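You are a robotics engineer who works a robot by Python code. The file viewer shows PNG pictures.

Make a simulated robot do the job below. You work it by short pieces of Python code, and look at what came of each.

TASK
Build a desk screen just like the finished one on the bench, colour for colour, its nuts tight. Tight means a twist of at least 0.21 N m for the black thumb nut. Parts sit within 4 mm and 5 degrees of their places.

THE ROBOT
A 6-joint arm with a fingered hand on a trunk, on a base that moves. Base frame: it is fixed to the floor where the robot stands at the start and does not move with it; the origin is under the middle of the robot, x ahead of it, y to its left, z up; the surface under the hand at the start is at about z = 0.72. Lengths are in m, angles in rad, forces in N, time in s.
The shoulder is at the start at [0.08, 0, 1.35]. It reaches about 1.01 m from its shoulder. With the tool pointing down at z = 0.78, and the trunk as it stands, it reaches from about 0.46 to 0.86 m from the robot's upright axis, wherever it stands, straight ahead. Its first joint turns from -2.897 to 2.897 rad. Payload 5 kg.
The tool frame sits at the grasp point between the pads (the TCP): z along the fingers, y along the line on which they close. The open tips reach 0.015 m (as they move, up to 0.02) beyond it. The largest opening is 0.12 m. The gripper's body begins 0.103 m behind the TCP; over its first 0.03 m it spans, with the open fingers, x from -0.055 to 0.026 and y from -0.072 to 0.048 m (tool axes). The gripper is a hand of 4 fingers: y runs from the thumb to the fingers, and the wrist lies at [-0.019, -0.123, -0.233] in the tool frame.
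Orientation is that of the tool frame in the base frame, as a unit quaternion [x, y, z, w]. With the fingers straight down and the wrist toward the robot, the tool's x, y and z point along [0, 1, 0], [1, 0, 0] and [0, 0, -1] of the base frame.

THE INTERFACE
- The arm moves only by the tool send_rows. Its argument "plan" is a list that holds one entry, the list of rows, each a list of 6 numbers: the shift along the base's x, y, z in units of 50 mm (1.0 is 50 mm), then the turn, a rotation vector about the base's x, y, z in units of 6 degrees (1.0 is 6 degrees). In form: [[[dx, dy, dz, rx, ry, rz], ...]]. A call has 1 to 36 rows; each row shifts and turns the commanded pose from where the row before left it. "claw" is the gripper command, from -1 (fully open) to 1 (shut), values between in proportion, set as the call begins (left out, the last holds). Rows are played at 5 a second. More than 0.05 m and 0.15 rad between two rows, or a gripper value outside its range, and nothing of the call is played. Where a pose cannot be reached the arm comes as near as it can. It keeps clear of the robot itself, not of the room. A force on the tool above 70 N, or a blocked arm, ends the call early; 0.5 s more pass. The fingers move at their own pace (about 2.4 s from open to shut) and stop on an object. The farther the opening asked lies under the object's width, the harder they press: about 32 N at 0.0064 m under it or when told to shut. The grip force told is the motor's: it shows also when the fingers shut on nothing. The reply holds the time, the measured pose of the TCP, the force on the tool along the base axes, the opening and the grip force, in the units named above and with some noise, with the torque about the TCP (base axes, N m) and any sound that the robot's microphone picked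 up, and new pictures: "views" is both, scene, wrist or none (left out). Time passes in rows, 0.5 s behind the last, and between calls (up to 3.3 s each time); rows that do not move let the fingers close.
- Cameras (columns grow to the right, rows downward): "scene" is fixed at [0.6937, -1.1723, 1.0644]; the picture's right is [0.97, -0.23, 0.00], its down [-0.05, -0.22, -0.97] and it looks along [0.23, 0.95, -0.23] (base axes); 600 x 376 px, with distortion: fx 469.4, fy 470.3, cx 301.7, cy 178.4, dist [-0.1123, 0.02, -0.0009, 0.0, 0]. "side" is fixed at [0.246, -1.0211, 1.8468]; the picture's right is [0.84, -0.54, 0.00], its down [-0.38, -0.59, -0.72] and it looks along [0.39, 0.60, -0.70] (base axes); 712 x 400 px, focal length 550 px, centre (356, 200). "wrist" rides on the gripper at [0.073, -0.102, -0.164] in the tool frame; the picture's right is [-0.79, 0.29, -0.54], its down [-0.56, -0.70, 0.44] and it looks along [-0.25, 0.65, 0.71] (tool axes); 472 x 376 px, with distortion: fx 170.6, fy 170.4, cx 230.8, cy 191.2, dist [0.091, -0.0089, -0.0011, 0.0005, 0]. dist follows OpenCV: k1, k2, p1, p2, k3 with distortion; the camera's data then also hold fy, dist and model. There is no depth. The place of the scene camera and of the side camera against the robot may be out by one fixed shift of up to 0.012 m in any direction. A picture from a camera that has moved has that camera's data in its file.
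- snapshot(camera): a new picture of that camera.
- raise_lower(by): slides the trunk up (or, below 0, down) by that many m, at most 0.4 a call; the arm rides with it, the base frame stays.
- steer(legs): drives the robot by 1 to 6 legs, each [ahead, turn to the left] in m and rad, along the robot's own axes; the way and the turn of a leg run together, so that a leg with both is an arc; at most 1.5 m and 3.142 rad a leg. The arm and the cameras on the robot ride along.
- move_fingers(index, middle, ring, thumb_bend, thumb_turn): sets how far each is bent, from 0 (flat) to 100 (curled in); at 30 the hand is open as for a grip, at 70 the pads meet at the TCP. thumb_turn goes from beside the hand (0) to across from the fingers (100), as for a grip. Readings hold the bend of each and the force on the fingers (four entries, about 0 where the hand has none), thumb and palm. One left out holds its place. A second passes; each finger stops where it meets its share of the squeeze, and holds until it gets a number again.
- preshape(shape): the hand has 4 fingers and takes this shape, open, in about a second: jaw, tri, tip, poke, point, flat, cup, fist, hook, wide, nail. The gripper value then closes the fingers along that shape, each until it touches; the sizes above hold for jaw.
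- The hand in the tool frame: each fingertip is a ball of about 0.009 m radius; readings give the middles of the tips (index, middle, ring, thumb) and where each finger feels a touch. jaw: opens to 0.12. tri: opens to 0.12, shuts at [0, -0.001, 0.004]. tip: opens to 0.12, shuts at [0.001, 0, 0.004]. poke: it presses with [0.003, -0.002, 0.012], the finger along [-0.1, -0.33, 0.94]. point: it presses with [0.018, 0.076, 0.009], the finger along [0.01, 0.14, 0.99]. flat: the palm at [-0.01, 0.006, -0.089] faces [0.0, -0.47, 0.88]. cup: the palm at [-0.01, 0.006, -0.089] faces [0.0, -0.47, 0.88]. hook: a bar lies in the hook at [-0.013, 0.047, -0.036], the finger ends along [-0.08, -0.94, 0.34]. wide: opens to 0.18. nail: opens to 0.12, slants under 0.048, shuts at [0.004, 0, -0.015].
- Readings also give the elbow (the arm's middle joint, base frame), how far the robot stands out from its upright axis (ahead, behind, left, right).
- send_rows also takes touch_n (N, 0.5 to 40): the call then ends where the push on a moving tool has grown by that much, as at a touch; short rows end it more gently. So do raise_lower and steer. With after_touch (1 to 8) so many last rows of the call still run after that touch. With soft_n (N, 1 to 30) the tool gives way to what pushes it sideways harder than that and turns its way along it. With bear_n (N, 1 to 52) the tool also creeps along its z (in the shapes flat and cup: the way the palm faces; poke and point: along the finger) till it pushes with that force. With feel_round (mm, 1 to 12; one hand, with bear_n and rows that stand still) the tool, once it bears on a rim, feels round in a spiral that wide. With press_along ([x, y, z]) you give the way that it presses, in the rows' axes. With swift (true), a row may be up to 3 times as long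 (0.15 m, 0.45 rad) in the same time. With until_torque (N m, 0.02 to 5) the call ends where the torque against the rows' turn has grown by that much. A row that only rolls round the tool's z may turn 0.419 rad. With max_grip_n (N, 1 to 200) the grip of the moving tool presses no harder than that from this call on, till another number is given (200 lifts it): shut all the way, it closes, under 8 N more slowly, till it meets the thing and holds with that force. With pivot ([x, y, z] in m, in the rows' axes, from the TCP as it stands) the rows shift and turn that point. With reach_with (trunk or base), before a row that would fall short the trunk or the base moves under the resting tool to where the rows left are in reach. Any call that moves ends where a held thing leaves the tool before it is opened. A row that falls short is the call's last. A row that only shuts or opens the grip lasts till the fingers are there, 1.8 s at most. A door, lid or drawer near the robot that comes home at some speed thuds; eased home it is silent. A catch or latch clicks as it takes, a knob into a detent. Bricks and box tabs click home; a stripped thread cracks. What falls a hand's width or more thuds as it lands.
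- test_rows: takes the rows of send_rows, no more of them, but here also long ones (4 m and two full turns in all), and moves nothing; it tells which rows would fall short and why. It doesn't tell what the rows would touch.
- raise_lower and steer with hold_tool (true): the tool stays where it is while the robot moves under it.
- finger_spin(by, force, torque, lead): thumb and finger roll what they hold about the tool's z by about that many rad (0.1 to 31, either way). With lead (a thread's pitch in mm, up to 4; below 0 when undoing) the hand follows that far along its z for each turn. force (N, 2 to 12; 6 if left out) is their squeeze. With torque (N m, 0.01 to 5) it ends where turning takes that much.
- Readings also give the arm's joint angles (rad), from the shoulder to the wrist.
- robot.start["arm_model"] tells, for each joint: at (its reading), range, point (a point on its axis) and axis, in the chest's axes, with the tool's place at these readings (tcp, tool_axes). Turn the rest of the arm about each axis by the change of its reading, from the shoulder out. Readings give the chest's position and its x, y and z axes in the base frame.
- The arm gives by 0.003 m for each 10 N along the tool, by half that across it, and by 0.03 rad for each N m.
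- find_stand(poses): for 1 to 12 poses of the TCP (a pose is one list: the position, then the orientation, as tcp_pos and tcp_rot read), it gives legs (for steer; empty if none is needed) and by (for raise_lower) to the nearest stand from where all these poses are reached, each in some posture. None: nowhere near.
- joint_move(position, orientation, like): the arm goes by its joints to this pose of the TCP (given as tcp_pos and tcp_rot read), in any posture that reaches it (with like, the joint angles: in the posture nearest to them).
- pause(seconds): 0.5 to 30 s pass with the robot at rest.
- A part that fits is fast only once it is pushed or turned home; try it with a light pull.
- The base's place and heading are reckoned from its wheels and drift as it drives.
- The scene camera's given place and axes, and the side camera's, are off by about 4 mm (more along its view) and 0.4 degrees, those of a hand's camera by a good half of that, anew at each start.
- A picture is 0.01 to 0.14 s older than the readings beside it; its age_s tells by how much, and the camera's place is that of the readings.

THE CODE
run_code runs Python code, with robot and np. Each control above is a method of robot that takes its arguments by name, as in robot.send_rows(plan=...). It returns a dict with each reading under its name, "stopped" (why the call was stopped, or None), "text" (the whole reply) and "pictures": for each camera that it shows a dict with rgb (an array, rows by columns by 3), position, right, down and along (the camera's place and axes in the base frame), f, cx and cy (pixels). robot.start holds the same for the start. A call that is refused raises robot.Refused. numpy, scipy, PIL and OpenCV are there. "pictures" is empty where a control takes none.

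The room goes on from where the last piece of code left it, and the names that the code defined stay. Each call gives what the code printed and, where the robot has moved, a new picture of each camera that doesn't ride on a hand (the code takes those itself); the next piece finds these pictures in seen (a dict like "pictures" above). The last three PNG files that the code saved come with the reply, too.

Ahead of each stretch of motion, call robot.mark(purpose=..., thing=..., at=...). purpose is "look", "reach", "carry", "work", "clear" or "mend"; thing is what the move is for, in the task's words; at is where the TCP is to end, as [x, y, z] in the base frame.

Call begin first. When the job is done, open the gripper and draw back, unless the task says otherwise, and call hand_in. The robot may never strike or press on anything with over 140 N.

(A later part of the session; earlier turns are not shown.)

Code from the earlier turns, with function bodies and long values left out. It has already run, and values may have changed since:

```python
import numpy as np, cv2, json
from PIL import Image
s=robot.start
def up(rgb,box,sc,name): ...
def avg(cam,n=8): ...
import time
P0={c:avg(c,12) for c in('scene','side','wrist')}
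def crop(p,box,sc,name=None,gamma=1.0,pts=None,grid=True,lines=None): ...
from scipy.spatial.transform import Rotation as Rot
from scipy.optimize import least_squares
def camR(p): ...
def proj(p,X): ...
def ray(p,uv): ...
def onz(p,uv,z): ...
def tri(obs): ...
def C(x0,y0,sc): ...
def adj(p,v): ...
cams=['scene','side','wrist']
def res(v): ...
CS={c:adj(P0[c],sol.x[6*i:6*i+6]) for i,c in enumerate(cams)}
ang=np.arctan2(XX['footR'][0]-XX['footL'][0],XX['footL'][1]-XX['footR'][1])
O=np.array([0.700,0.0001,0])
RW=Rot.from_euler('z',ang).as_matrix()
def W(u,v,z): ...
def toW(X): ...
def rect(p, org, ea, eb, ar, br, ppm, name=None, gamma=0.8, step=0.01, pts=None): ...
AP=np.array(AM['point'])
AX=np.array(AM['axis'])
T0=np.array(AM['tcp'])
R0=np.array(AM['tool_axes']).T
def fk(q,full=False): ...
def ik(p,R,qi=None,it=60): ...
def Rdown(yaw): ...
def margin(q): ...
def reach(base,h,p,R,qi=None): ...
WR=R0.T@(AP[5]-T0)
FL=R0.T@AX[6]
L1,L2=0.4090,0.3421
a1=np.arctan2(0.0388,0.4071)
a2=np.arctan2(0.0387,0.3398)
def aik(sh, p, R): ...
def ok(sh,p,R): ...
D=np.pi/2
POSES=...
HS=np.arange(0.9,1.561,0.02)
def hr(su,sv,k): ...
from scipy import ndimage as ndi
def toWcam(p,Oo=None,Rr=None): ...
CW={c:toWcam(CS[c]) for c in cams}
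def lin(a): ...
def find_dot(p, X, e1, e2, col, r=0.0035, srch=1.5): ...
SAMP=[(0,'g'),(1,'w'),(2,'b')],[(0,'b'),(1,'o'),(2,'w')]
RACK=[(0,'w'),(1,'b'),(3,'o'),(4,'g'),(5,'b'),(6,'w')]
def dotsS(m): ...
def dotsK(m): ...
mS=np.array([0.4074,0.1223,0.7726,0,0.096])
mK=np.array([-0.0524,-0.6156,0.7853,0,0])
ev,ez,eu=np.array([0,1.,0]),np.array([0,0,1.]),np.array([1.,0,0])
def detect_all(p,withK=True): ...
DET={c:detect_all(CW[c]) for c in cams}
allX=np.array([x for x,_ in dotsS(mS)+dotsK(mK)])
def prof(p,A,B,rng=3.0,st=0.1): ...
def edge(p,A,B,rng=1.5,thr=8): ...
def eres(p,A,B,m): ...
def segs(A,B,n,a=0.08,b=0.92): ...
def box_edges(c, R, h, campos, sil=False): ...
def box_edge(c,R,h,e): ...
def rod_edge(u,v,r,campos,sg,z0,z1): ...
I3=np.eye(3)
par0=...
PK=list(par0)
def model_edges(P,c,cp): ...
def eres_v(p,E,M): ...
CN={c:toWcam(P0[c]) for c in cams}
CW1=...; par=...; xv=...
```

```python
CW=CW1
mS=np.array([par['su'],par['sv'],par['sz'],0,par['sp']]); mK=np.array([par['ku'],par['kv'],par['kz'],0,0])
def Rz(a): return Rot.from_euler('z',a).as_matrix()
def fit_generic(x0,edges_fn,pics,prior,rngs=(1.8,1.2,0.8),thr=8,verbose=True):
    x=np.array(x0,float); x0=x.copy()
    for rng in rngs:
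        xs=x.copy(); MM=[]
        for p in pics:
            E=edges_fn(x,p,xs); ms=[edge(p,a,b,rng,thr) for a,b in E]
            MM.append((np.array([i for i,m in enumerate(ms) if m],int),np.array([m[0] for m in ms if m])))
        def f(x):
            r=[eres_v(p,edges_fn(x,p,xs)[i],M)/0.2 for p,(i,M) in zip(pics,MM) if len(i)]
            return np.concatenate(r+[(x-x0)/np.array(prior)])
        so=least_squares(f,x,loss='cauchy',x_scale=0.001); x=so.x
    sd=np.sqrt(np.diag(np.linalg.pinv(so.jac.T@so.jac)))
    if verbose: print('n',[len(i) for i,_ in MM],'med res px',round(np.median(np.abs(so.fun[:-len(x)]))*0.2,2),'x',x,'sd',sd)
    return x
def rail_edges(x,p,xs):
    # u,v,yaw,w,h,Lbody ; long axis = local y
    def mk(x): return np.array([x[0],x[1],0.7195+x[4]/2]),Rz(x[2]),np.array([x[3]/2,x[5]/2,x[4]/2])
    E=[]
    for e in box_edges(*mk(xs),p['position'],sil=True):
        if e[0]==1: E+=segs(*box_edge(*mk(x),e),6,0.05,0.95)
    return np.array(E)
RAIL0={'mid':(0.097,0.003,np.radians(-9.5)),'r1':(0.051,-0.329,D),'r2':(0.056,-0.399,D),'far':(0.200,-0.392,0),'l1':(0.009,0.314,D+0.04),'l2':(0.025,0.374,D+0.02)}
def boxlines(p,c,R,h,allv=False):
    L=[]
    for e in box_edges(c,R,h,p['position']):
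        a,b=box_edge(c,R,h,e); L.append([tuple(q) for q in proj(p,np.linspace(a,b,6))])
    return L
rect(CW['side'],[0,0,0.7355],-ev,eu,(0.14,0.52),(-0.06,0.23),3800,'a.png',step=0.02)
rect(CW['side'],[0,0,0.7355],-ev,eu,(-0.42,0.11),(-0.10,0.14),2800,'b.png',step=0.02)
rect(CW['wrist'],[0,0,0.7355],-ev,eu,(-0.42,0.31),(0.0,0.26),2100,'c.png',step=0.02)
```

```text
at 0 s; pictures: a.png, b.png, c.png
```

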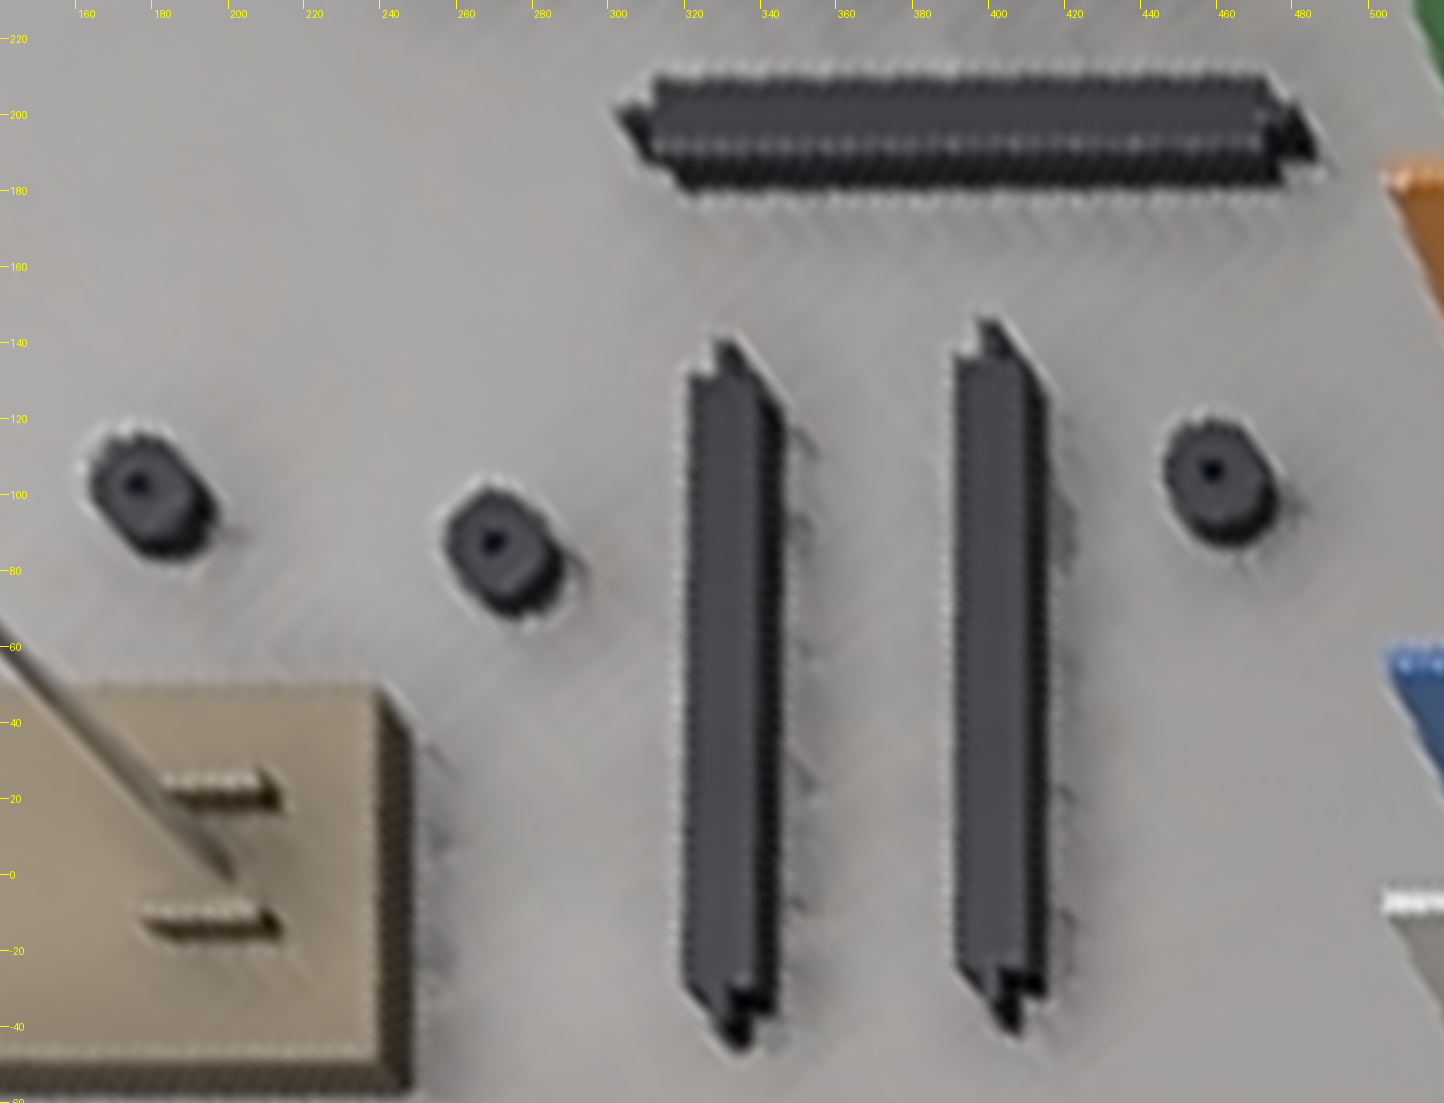

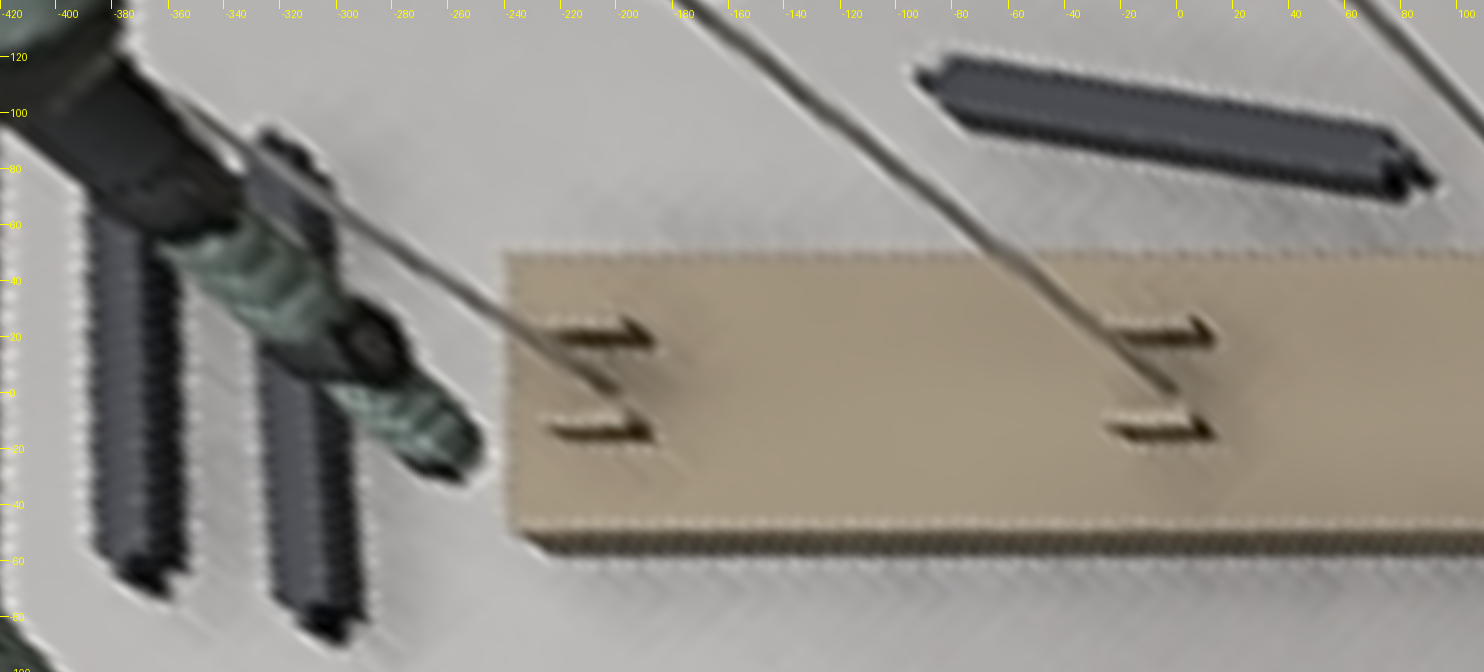

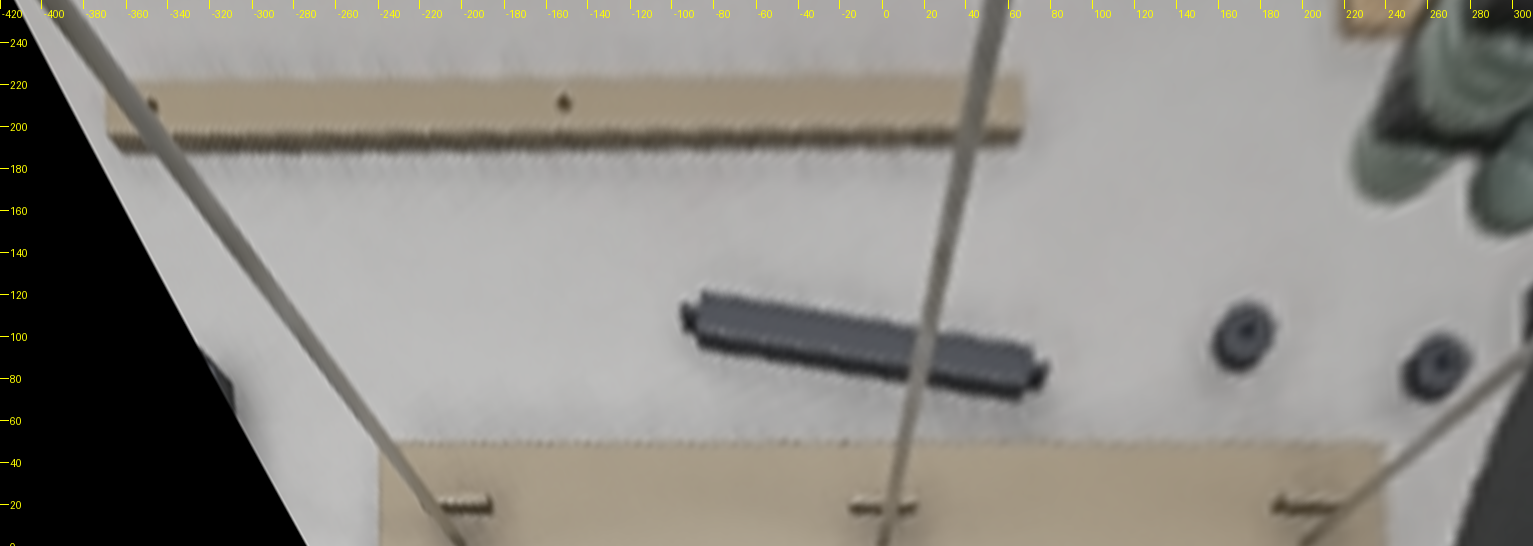

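```python
def rays_v(p,uv):
    xd=(uv[:,0]-p['cx'])/p['f']; yd=(uv[:,1]-p['cy'])/p.get('fy',p['f']); x,y=xd.copy(),yd.copy()
    if 'dist' in p:
        k1,k2,p1,p2,k3=p['dist']
        for _ in range(25):
            r2=x*x+y*y; f=1+k1*r2+k2*r2*r2+k3*r2**3
            x,y=(xd-2*p1*x*y-p2*(r2+2*x*x))/f,(yd-p1*(r2+2*y*y)-2*p2*x*y)/f
    return (np.c_[x,y,np.ones(len(x))]@camR(p)).astype(np.float32)
def cast(o,d,shapes):
    best=np.full(len(d),np.inf,np.float32); fid=np.full(len(d),-1)
    for kind,c,R,h,base in shapes:
        ol=(R.T@(o-c)).astype(np.float32); dl=d@R.astype(np.float32); h=np.asarray(h,np.float32)
        with np.errstate(divide='ignore',invalid='ignore'):
            if kind=='box':
                t1=(-h-ol)/dl; t2=(h-ol)/dl; tn=np.minimum(t1,t2); tf=np.maximum(t1,t2).min(1); ax=tn.argmax(1); tn=tn.max(1)
            else:
                a=dl[:,0]**2+dl[:,1]**2; b=ol[0]*dl[:,0]+ol[1]*dl[:,1]
                cr=ol[0]*dl[:,1]-ol[1]*dl[:,0]; di=a*h[0]**2-cr*cr; sq=np.sqrt(np.maximum(di,0))
                z1=(-h[2]-ol[2])/dl[:,2]; z2=(h[2]-ol[2])/dl[:,2]; zn=np.minimum(z1,z2); cn=(-b-sq)/a
                tn=np.maximum(zn,cn); tf=np.where(di>0,np.minimum(np.maximum(z1,z2),(-b+sq)/a),-1); ax=np.where(zn>cn,2,0)
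        m=(tn<tf)&(tn>0)&(tn<best); best[m]=tn[m]; fid[m]=base+ax[m]
    return fid
PSF={'scene':(0.55,1.3,0.45),'side':(0.45,1.0,0.55),'wrist':(0.6,1.3,0.35)}
def kind(p): return 'wrist' if p['f']<200 else 'scene' if p['f']<500 else 'side'
SS=5
class View:
    def __init__(S,p,shapes,pad=3,mask=None,bg=None):
        S.p=p; H,Wd=p['rgb'].shape[:2]
        pts=np.concatenate([proj(p,c+(np.array([[a,b,e] for a in(-1,0,1) for b in(-1,0,1) for e in(-1,0,1)])*h)@R.T) for _,c,R,h,_ in shapes])
        x0,y0=np.maximum(np.floor(pts.min(0)).astype(int)-pad-3,0); x1,y1=np.minimum(np.ceil(pts.max(0)).astype(int)+pad+4,[Wd,H])
        S.box=(x0,y0,x1,y1); S.sh=(y1-y0,x1-x0)
        xs=x0+(np.arange(S.sh[1]*SS)+.5)/SS-.5; ys=y0+(np.arange(S.sh[0]*SS)+.5)/SS-.5
        X,Y=np.meshgrid(xs,ys); rs=np.random.RandomState(0); X=X+(rs.rand(*X.shape)-.5)/SS; Y=Y+(rs.rand(*X.shape)-.5)/SS
        d=rays_v(p,np.c_[X.ravel(),Y.ravel()])
        cov=(cast(p['position'],d,shapes)>=0).reshape(S.sh[0],SS,S.sh[1],SS).any((1,3))
        S.m=ndi.binary_dilation(cov,iterations=pad)
        act=ndi.binary_dilation(S.m,iterations=3); S.act=np.repeat(np.repeat(act,SS,0),SS,1).ravel(); S.d=d[S.act]
        if mask is not None: S.m&=mask[y0:y1,x0:x1]
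        S.img=np.asarray(p['rgb'][y0:y1,x0:x1],np.float32); S.bg=None if bg is None else np.asarray(bg[y0:y1,x0:x1],np.float32)
    def model(S,shapes,full=False):
        f=np.full(S.sh[0]*S.sh[1]*SS*SS,-1); f[S.act]=cast(S.p['position'],S.d,shapes); f=f.reshape(S.sh[0]*SS,-1)
        s1,s2,w=PSF[kind(S.p)]; cols=[]
        for i in np.unique(f[::2,::2]):
            if i<0: continue
            c=cv2.resize((f==i).astype(np.float32),(S.sh[1],S.sh[0]),interpolation=cv2.INTER_AREA)
            c=cv2.GaussianBlur(c,(0,0),s1); cols.append((1+w)*c-w*cv2.GaussianBlur(c,(0,0),s2))
        b=1-sum(cols); Y,X=np.mgrid[:S.sh[0],:S.sh[1]]/max(S.sh)
        cols+=[b,b*X,b*Y]; out=np.zeros(S.img.shape,np.float32)
        for k in range(3):
            A=np.stack(cols+([b*S.bg[...,k]/100] if S.bg is not None else []),-1); Am=A[S.m]; y=S.img[...,k][S.m]; wt=np.ones(len(y))
            for _ in range(2):
                co=np.linalg.solve((Am.T*wt)@Am+1e-4*np.eye(A.shape[-1]),(Am.T*wt)@y); wt=1/(1+((Am@co-y)/15)**2)
            out[...,k]=A@co
        return out if full else (out-S.img)[S.m].ravel()
def synth_fit(x0,fn,pics,step,prior=None,masks=None,bgs=None,it=7,show=None,pad=3,verbose=True):
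    x=np.array(x0,float); x0=x.copy(); step=np.array(step,float); free=np.where(step>0)[0]
    prior=np.array(prior,float) if prior is not None else step*30
    for k in range(it):
        if k in(0,3): V=[View(p,fn(x),pad,None if masks is None else masks[i],None if bgs is None else bgs[i]) for i,p in enumerate(pics)]
        f=lambda x:np.concatenate([v.model(fn(x)) for v in V])
        r=f(x); J=[]
        for i in free:
            e=np.zeros(len(x)); e[i]=step[i]; J.append((f(x+e)-f(x-e))/2)
        J=np.array(J).T; w=1/(1+(r/(25 if k<2 else 12))**2)/(8**2*6); Pm=(step[free]/prior[free])**2
        Hh=(J.T*w)@J+np.diag(Pm); dx=-np.linalg.solve(Hh,(J.T*w)@r+Pm*(x-x0)[free]/step[free])
        x[free]+=np.clip(dx*1.2,-4,4)*step[free]
        if np.abs(dx).max()<0.06 and k>3: break
    sd=np.zeros(len(x)); sd[free]=np.sqrt(np.diag(np.linalg.inv(Hh)))*step[free]
    if verbose: print('x',x,'sd',sd,'res',[round(float(np.median(np.abs(v.model(fn(x))))),1) for v in V])
    if show:
        ims=[]
        for v in V:
            mo=v.model(fn(x),True); mo[~v.m]=v.img[~v.m]; df=128+2*(v.img-mo)
            a=np.concatenate([v.img,mo,df],1 if v.sh[0]>v.sh[1]*0.5 else 0); sc=min(1200/a.shape[1],500/a.shape[0])
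            ims.append(cv2.resize(np.clip(a,0,255).astype(np.uint8),None,fx=sc,fy=sc,interpolation=cv2.INTER_CUBIC))
        Wm=max(i.shape[1] for i in ims); Image.fromarray(np.concatenate([np.pad(i,((0,0),(0,Wm-i.shape[1]),(0,0))) for i in ims])).save(show)
    return x
ZT=0.7195
def rail_sh(x):
    u,v,yaw,w,h,Lb,Lt,t=x; c=np.array([u,v,ZT+h/2]); R=Rz(yaw)
    return [('box',c,R,np.array([w,Lb,h])/2,0),('box',c,R,np.array([t,Lt,h-1e-5])/2,0)]
RL={}; t0=time.time()
for k,pics in(('mid',['side','scene','wrist']),('r1',['side','scene']),('far',['side']),('r2',['side'])):
    print(k); RL[k]=synth_fit([*RAIL0[k],0.018,0.016,0.16,0.18,0.005],rail_sh,[CW[c] for c in pics],[5e-4,5e-4,5e-3,5e-4,5e-4,1e-3,1e-3,5e-4],prior=[.01,.01,.1,.005,.002,.01,.01,.003],show={'mid':'a.png','r1':'b.png'}.get(k))
print(time.time()-t0)
```

```text
mid
x [ 0.1008  0.0077 -0.1671  0.0197  0.013   0.1611  0.1792  0.0058] sd [0.0001 0.0001 0.0006 0.0001 0.0001 0.0003 0.0003 0.0002] res [3.2, 3.5, 4.0]
r1
x [ 0.0524 -0.3287  1.5612  0.0193  0.0138  0.1611  0.1779  0.0056] sd [0.0001 0.     0.0007 0.0001 0.0001 0.0003 0.0002 0.0003] res [3.8, 5.1]
far
x [ 0.2026 -0.3911  0.0045  0.0199  0.0128  0.1612  0.1782  0.0059] sd [0.0001 0.0001 0.0009 0.0002 0.0002 0.0004 0.0003 0.0003] res [3.2]
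r2
x [ 0.0569 -0.4     1.5715  0.0187  0.0153  0.1593  0.1789  0.0045] sd [0.0002 0.0001 0.0008 0.0001 0.0003 0.0004 0.0004 0.0003] res [3.2]
13.353941440582275
at 0 s; pictures: a.png, b.png
```

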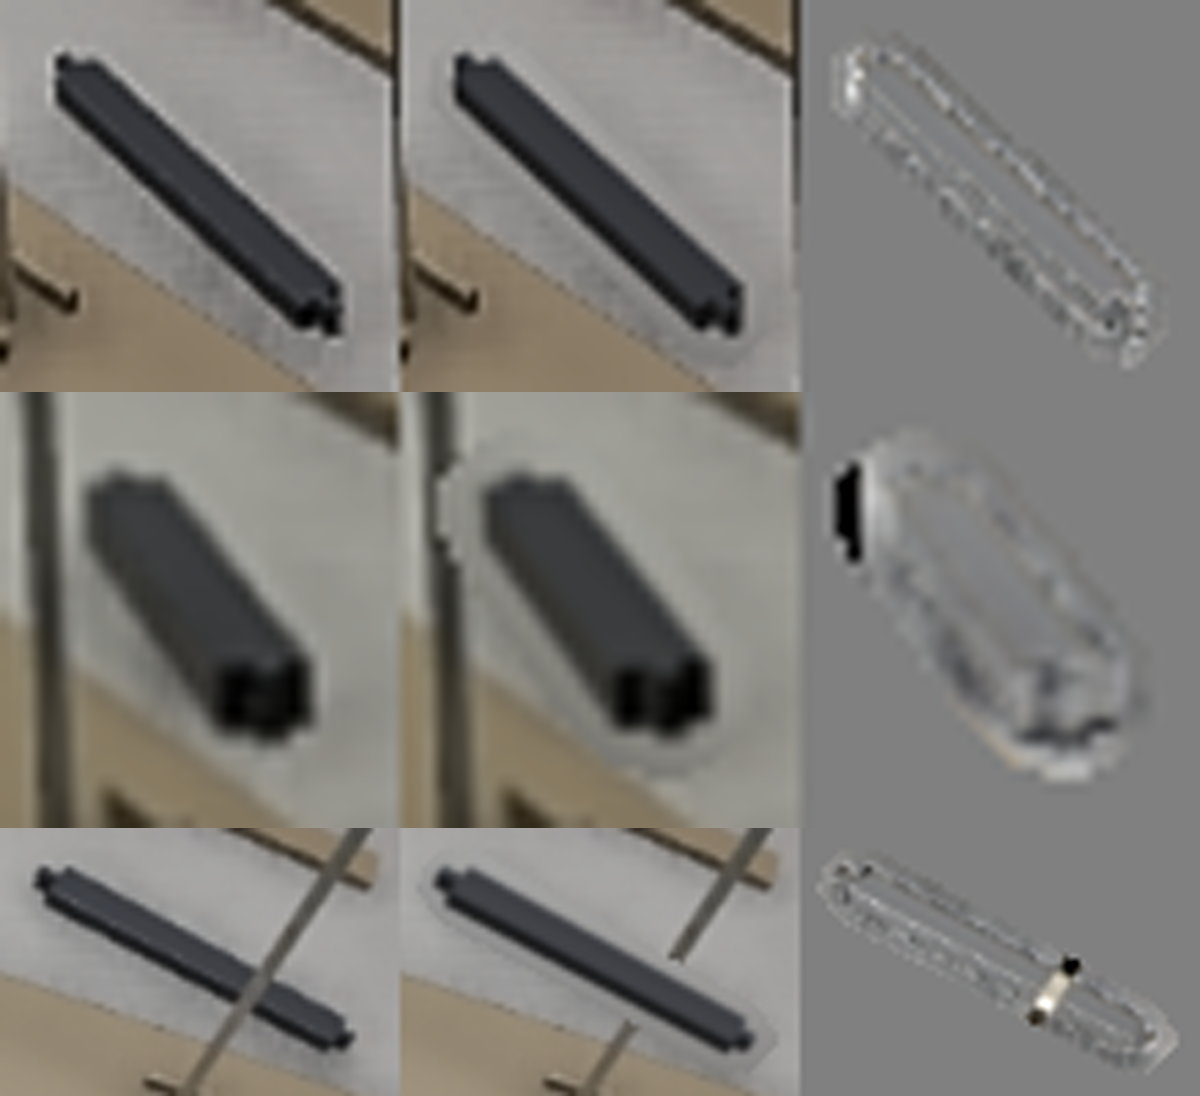

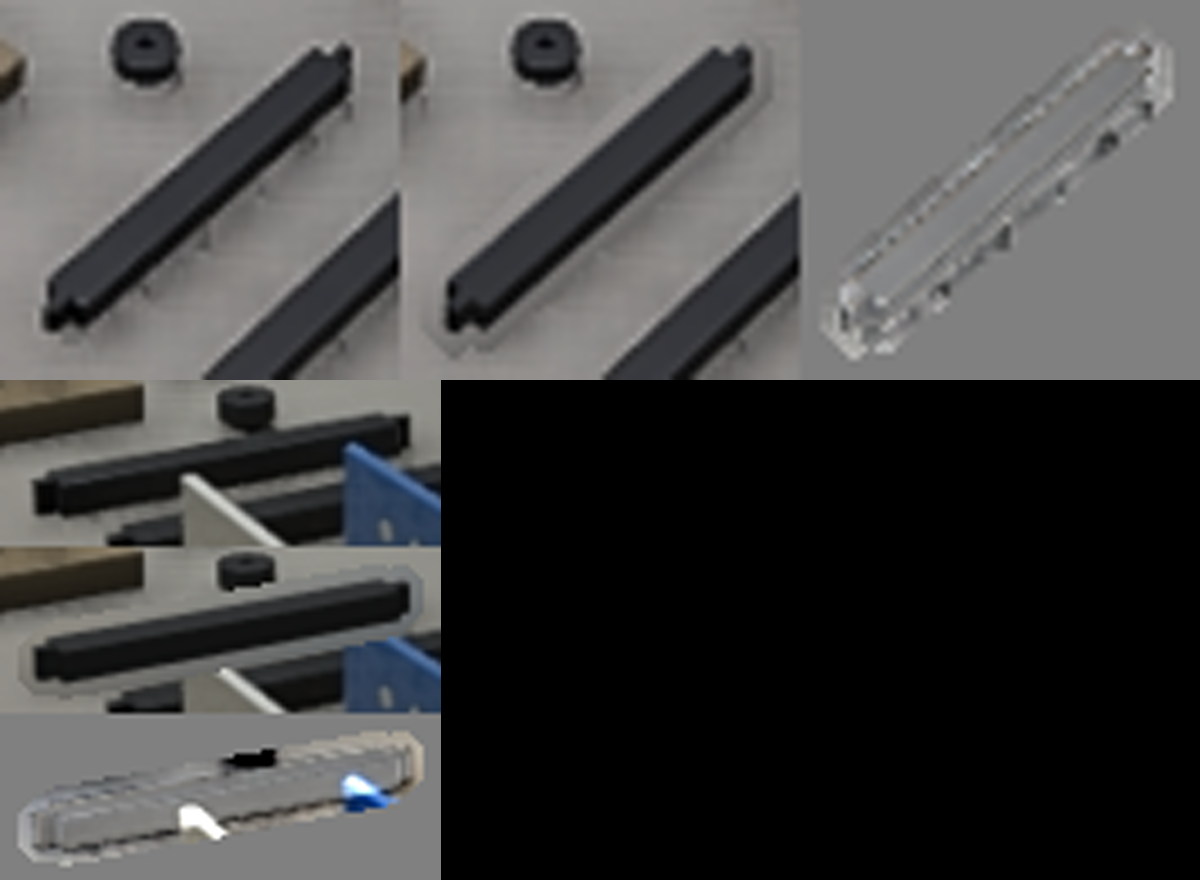

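```python
def rail_sh2(x):
    u,v,yaw,w,h,Lb,Lt,t,z=x; c=np.array([u,v,z+h/2]); R=Rz(yaw)
    return [('box',c,R,np.array([w,Lb,h])/2,0),('box',c,R,np.array([t,Lt,h-1e-5])/2,0)]
for k,pics in(('mid',['side','scene','wrist']),('r1',['side','scene'])):
    synth_fit([*RL[k],ZT],rail_sh2,[CW[c] for c in pics],[5e-4,5e-4,5e-3,5e-4,5e-4,1e-3,1e-3,5e-4,5e-4])
print('bar')
def bar_sh(x):
    u,v,yaw,w,h,L,z=x; return [('box',np.array([u,v,z+h/2]),Rz(yaw),np.array([w,L,h])/2,0)]
BAR=synth_fit([0.215,0.153,0.005,0.026,0.010,0.44,ZT],bar_sh,[CW[c] for c in cams],[5e-4,1e-3,2e-3,5e-4,5e-4,1e-3,5e-4],pad=2)
print('nuts')
def nut_sh(x):
    u,v,z,r,h,r2,h2=x; return [('cyl',np.array([u,v,z-h/2]),I3,np.array([r,r,h/2]),0),('cyl',np.array([u,v,z-h-h2/2]),I3,np.array([r2,r2,h2/2]),0)]
NUT={}
for k,(u,v),pics in(('n1',(0.103,-0.176),cams),('n2',(0.088,-0.269),cams),('n3',(0.106,-0.459),['side'])):
    NUT[k]=synth_fit([u,v,0.7345,0.013,0.010,0.007,0.005],nut_sh,[CW[c] for c in pics],[5e-4]*7,prior=[.01,.01,.003 if k!='n3' else 2e-4,.003,.003,.003,.003],pad=2,show='a.png' if k=='n1' else None)
print('sample nut')
synth_fit([0.409,-0.0772,1.054,0.013,0.010,0.007,0.005],nut_sh,[CW['scene']],[5e-4,0,5e-4,5e-4,5e-4,5e-4,5e-4],pad=2)
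print('panel')
def pan_sh(x):
    u,v,z,t,L,h=x; return [('box',np.array([u,v,z]),I3,np.array([t,L,h])/2,0)]
def pan_edges(x,p,xs):
    E=[]
    for e in box_edges(*pan_sh(xs)[0][1:4],p['position']):
        if e[0]==1 and e[2]==1: E+=segs(*box_edge(*pan_sh(x)[0][1:4],e),6)
        if e[0]==2: E+=segs(*box_edge(*pan_sh(x)[0][1:4],e),4)
        if e[0]==1 and e[2]==-1: E+=segs(*box_edge(*pan_sh(x)[0][1:4],e),1,0.02,0.1)
    return np.array(E)
for k,col in RACK:
    fit_generic([-0.0515+0.06*k,-0.618,0.7662,0.005,0.18,0.082],pan_edges,[CW['scene'],CW['side']],[.003,.003,.001,.002,.005,.005])
print('post')
def post_sh0(c,R,a=0.026,b=0.036,sw=0.007,sd=0.010,L=0.29):
    t=(a-sw)/2; o=[('box',c,R,np.array([a-2*t+1e-4,b-2*sd,L])/2,3)]
    for sg in(-1,1): o.append(('box',c+R[:,0]*sg*(a-t)/2,R,np.array([t,b,L])/2,0 if sg<0 else 6))
    return o
PS=synth_fit([0.289,-0.4175,0.026,0.036,0.007,0.010],lambda x:post_sh0(np.array([x[0],x[1],0.91]),I3,*x[2:],L=0.208),[CW['scene'],CW['side']],[4e-4]*6,pad=2,show='b.png')
rect(CW['scene'],[0,-0.215,0],eu,ez,(-0.06,0.06),(0.71,0.77),9000,'c.png',step=0.005)
```

```text
x [ 0.1013  0.0082 -0.1676  0.0194  0.0137  0.1613  0.1788  0.0055  0.7184] sd [0.0001 0.0001 0.0006 0.0001 0.0002 0.0003 0.0003 0.0002 0.0001] res [3.4, 3.4, 4.0]
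x [ 0.0526 -0.3283  1.559   0.0189  0.015   0.1606  0.1782  0.005   0.7183] sd [0.0001 0.0001 0.0007 0.0001 0.0001 0.0002 0.0002 0.0002 0.0001] res [3.6, 4.5]
bar
x [0.2166 0.1525 0.0085 0.0265 0.0112 0.4432 0.7177] sd [0.0001 0.0001 0.0002 0.0001 0.0001 0.0002 0.0001] res [2.6, 13.5, 2.5]
nuts
x [ 0.1043 -0.1753  0.7333  0.0133  0.011   0.0097  0.0045] sd [0.0001 0.0001 0.0001 0.0001 0.0003 0.0003 0.0003] res [5.3, 4.6, 3.3]
x [ 0.0892 -0.2688  0.7335  0.0133  0.011   0.0082  0.0063] sd [0.0001 0.0001 0.0001 0.0001 0.0003 0.0003 0.0003] res [6.0, 4.2, 3.8]
x [ 0.107  -0.4591  0.7345  0.0135  0.0106  0.007   0.005 ] sd [0.0002 0.0001 0.0002 0.0001 0.0003 0.003  0.003 ] res [4.6]
sample nut
x [ 0.4093 -0.0772  1.055   0.0127  0.0104  0.0073  0.0056] sd [0.0002 0.     0.0001 0.0002 0.0003 0.0003 0.0003] res [8.8]
panel
n [25, 24] med res px 0.06 x [-0.0515 -0.6186  0.7664  0.005   0.1796  0.0793] sd [0.0002 0.0003 0.0003 0.0002 0.0003 0.0004]
n [21, 25] med res px 0.1 x [ 0.0086 -0.6179  0.7666  0.0051  0.1789  0.0787] sd [0.0003 0.0003 0.0004 0.0002 0.0004 0.0004]
n [24, 24] med res px 0.12 x [ 0.1281 -0.6186  0.7655  0.005   0.179   0.0811] sd [0.0003 0.0003 0.0003 0.0003 0.0005 0.0004]
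n [23, 24] med res px 0.1 x [ 0.1883 -0.6185  0.7667  0.0057  0.1794  0.0786] sd [0.0004 0.0003 0.0003 0.0004 0.0004 0.0004]
n [17, 25] med res px 0.07 x [ 0.2477 -0.6186  0.7664  0.0041  0.1795  0.0791] sd [0.0004 0.0003 0.0003 0.0003 0.0004 0.0004]
n [21, 24] med res px 0.09 x [ 0.3077 -0.6184  0.7665  0.0054  0.1799  0.0798] sd [0.0005 0.0003 0.0003 0.0003 0.0004 0.0004]
post
x [ 0.2886 -0.4179  0.0249  0.0354  0.0075  0.0078] sd [0.0001 0.0001 0.0001 0.0001 0.0001 0.0004] res [3.6, 2.0]
at 0 s; pictures: a.png, b.png, c.png
```

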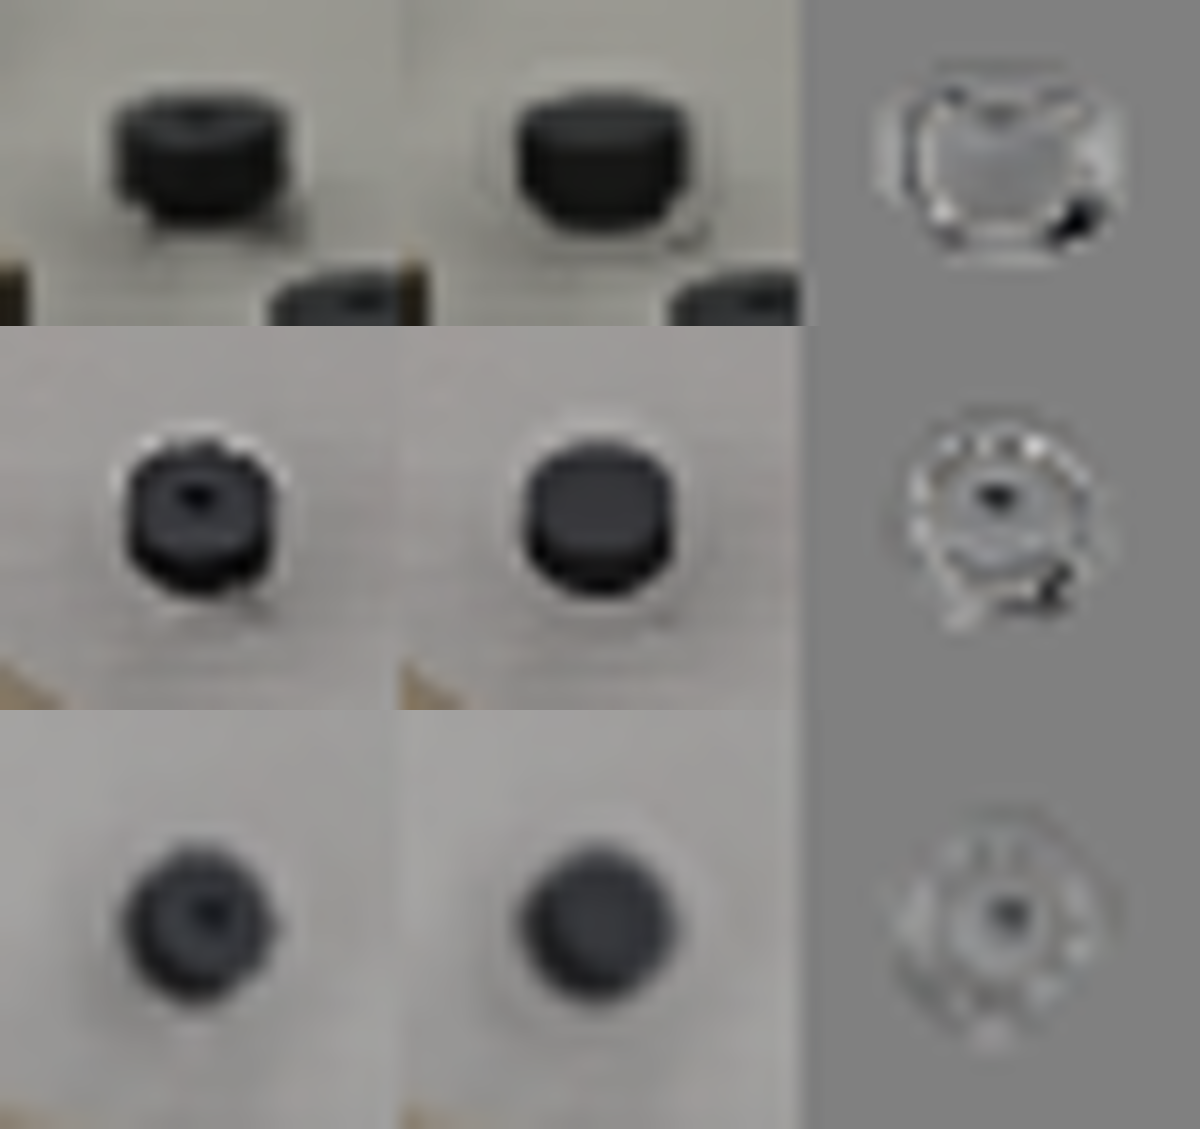

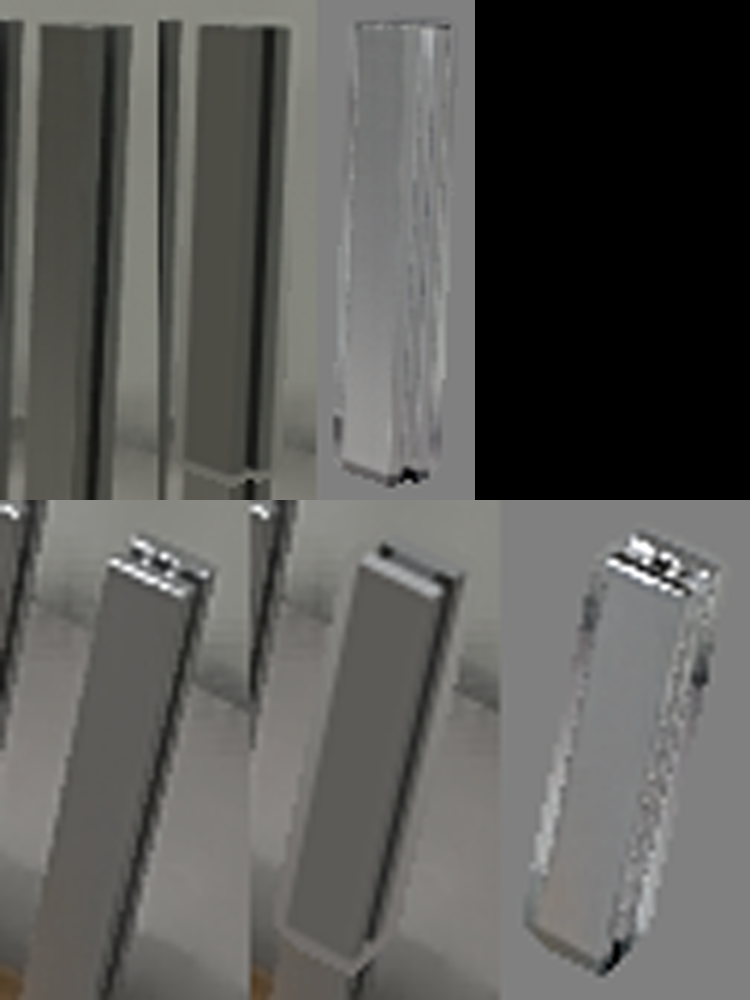

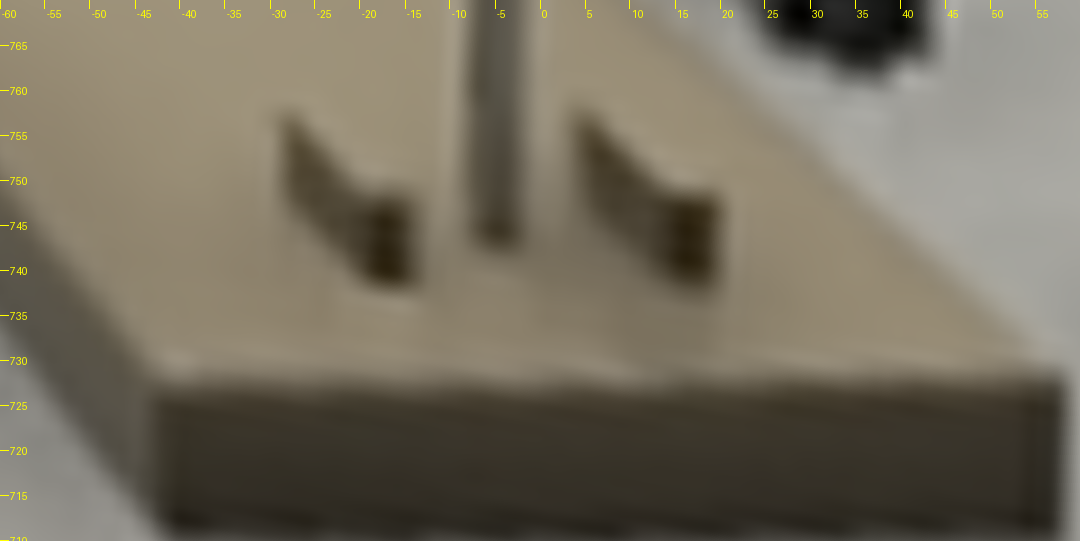

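```python
ZT=0.7183
def Rt(yaw=0,lean=0):
    # tool orientation in the work frame; lean>0: wrist toward the tool's +x side
    return Rz(yaw)@Rot.from_euler('x',-lean).as_matrix()@Rdown(0)
print(Rt(0,0.5)@WR)
def hr2(su,sv,p,R):
    g=[h for h in HS if ok(W(su,sv,h),W(*p),RW@R)]
    return (round(float(g[0]),2),round(float(g[-1]),2)) if g else None
HS=np.r_[np.arange(0.9,1.551,0.025),1.56]
for b in(20,30,40,50):
    g=0.03 if b<=30 else 0.045
    R=Rt(0,np.radians(b)); print('lean',b)
    for su in(-0.46,-0.5,-0.54,-0.58):
        row=[]
        for sv in(-0.2,-0.15,-0.1,-0.05,0,0.05,0.1):
            P={'1':(0.289,-0.257,1.014-g),'3':(0.289,-0.417,1.014-g),'R':(0,-0.2,1.365-g),'M':(0,0,1.365-g),'L':(0,0.2,1.365-g),'r':(0,-0.2,1.027-g),'l':(0,0.2,1.027-g)}
            row.append(('%s'%''.join(k for k in P if hr2(su,sv,P[k],R) is None) or 'OK').ljust(6))
        print(su,' '.join(row))
```

```text
[-0.123   0.0946  0.2139]
lean 20
-0.46 RML    RML    RML    RML    RML    RML    3RML  
-0.5 RML    RML    RML    RML    3RML   3RML   3RML  
-0.54 RM     RML    3RML   3RML   3RML   13RML  13ML  
-0.58 3RM    13RM   13RM   13RML  13ML   13ML   13ML  
lean 30
-0.46 RML    RML    RML    RML    RML    RML    3RML  
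-0.5 RML    RML    RML    RML    RML    3RML   3ML   
-0.54 RM     RML    RML    3RML   3ML    3ML    13ML  
-0.58 13     3M     13M    13M    13     13L    13L   
lean 40
-0.46 RML    RML    RML    ML     ML     ML     ML    
-0.5 RML    ML     ML     ML     ML     L      3L    
-0.54 OK     OK     OK     OK     3      3      3     
-0.58 13     3      3      13     13     13     13    
lean 50
-0.46 ML     ML     ML     L      L      L      L     
-0.5 L      L      L      L      OK     OK     3     
-0.54 OK     OK     OK     OK     3      3      3     
-0.58 13     13     3      13     13     13     13
at 0 s; pictures: none, as the robot has not moved
```

```python
t,R,pts,axs=fk(np.array(s['joint angles']),True); ch=np.array(s['chest position'])
PW=np.array([toW(q+ch) for q in pts]); print(PW)
def circ(p,X,r):
    d=X-p['position']; d/=np.linalg.norm(d); a=np.cross(d,[0,0,1]); a/=np.linalg.norm(a); b=np.cross(d,a)
    th=np.linspace(0,2*np.pi,40)[:,None]; return [tuple(q) for q in proj(p,X+r*(np.cos(th)*a+np.sin(th)*b))]
cam0=CW['wrist']['position']
for c,box,nm in(('side',(0,50,320,260),'a.png'),('scene',(0,0,200,135),'b.png')):
    p=CW[c]; L=[circ(p,PW[3],0.06),circ(p,PW[4],0.05),circ(p,(PW[4]+PW[5])/2,0.05),circ(p,PW[5],0.05),circ(p,PW[6],0.05),circ(p,cam0,0.015),circ(p,(PW[1]+PW[3])/2,0.06)]
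    crop(p,box,4.5 if c=='side' else 7,nm,0.7,lines=L)
# hand seen from the side, on the plane through the fingers
tw=toW(s['tcp_pos']); Rw=RW.T@Rot.from_quat(s['tcp_rot']).as_matrix()
rect(CW['scene'],tw-0.015*Rw[:,0],Rw[:,1],-Rw[:,2],(-0.16,0.12),(-0.03,0.18),4500,'c.png',0.6)
```

```text
[[-0.5987  0.1595  1.4558]
 [-0.5988  0.1594  1.3508]
 [-0.5569  0.1352  1.2386]
 [-0.4283  0.061   0.9922]
 [-0.3523  0.017   1.0671]
 [-0.2523 -0.0408  1.2673]
 [-0.2114 -0.0516  1.2114]]
at 0 s; pictures: a.png, b.png, c.png
```

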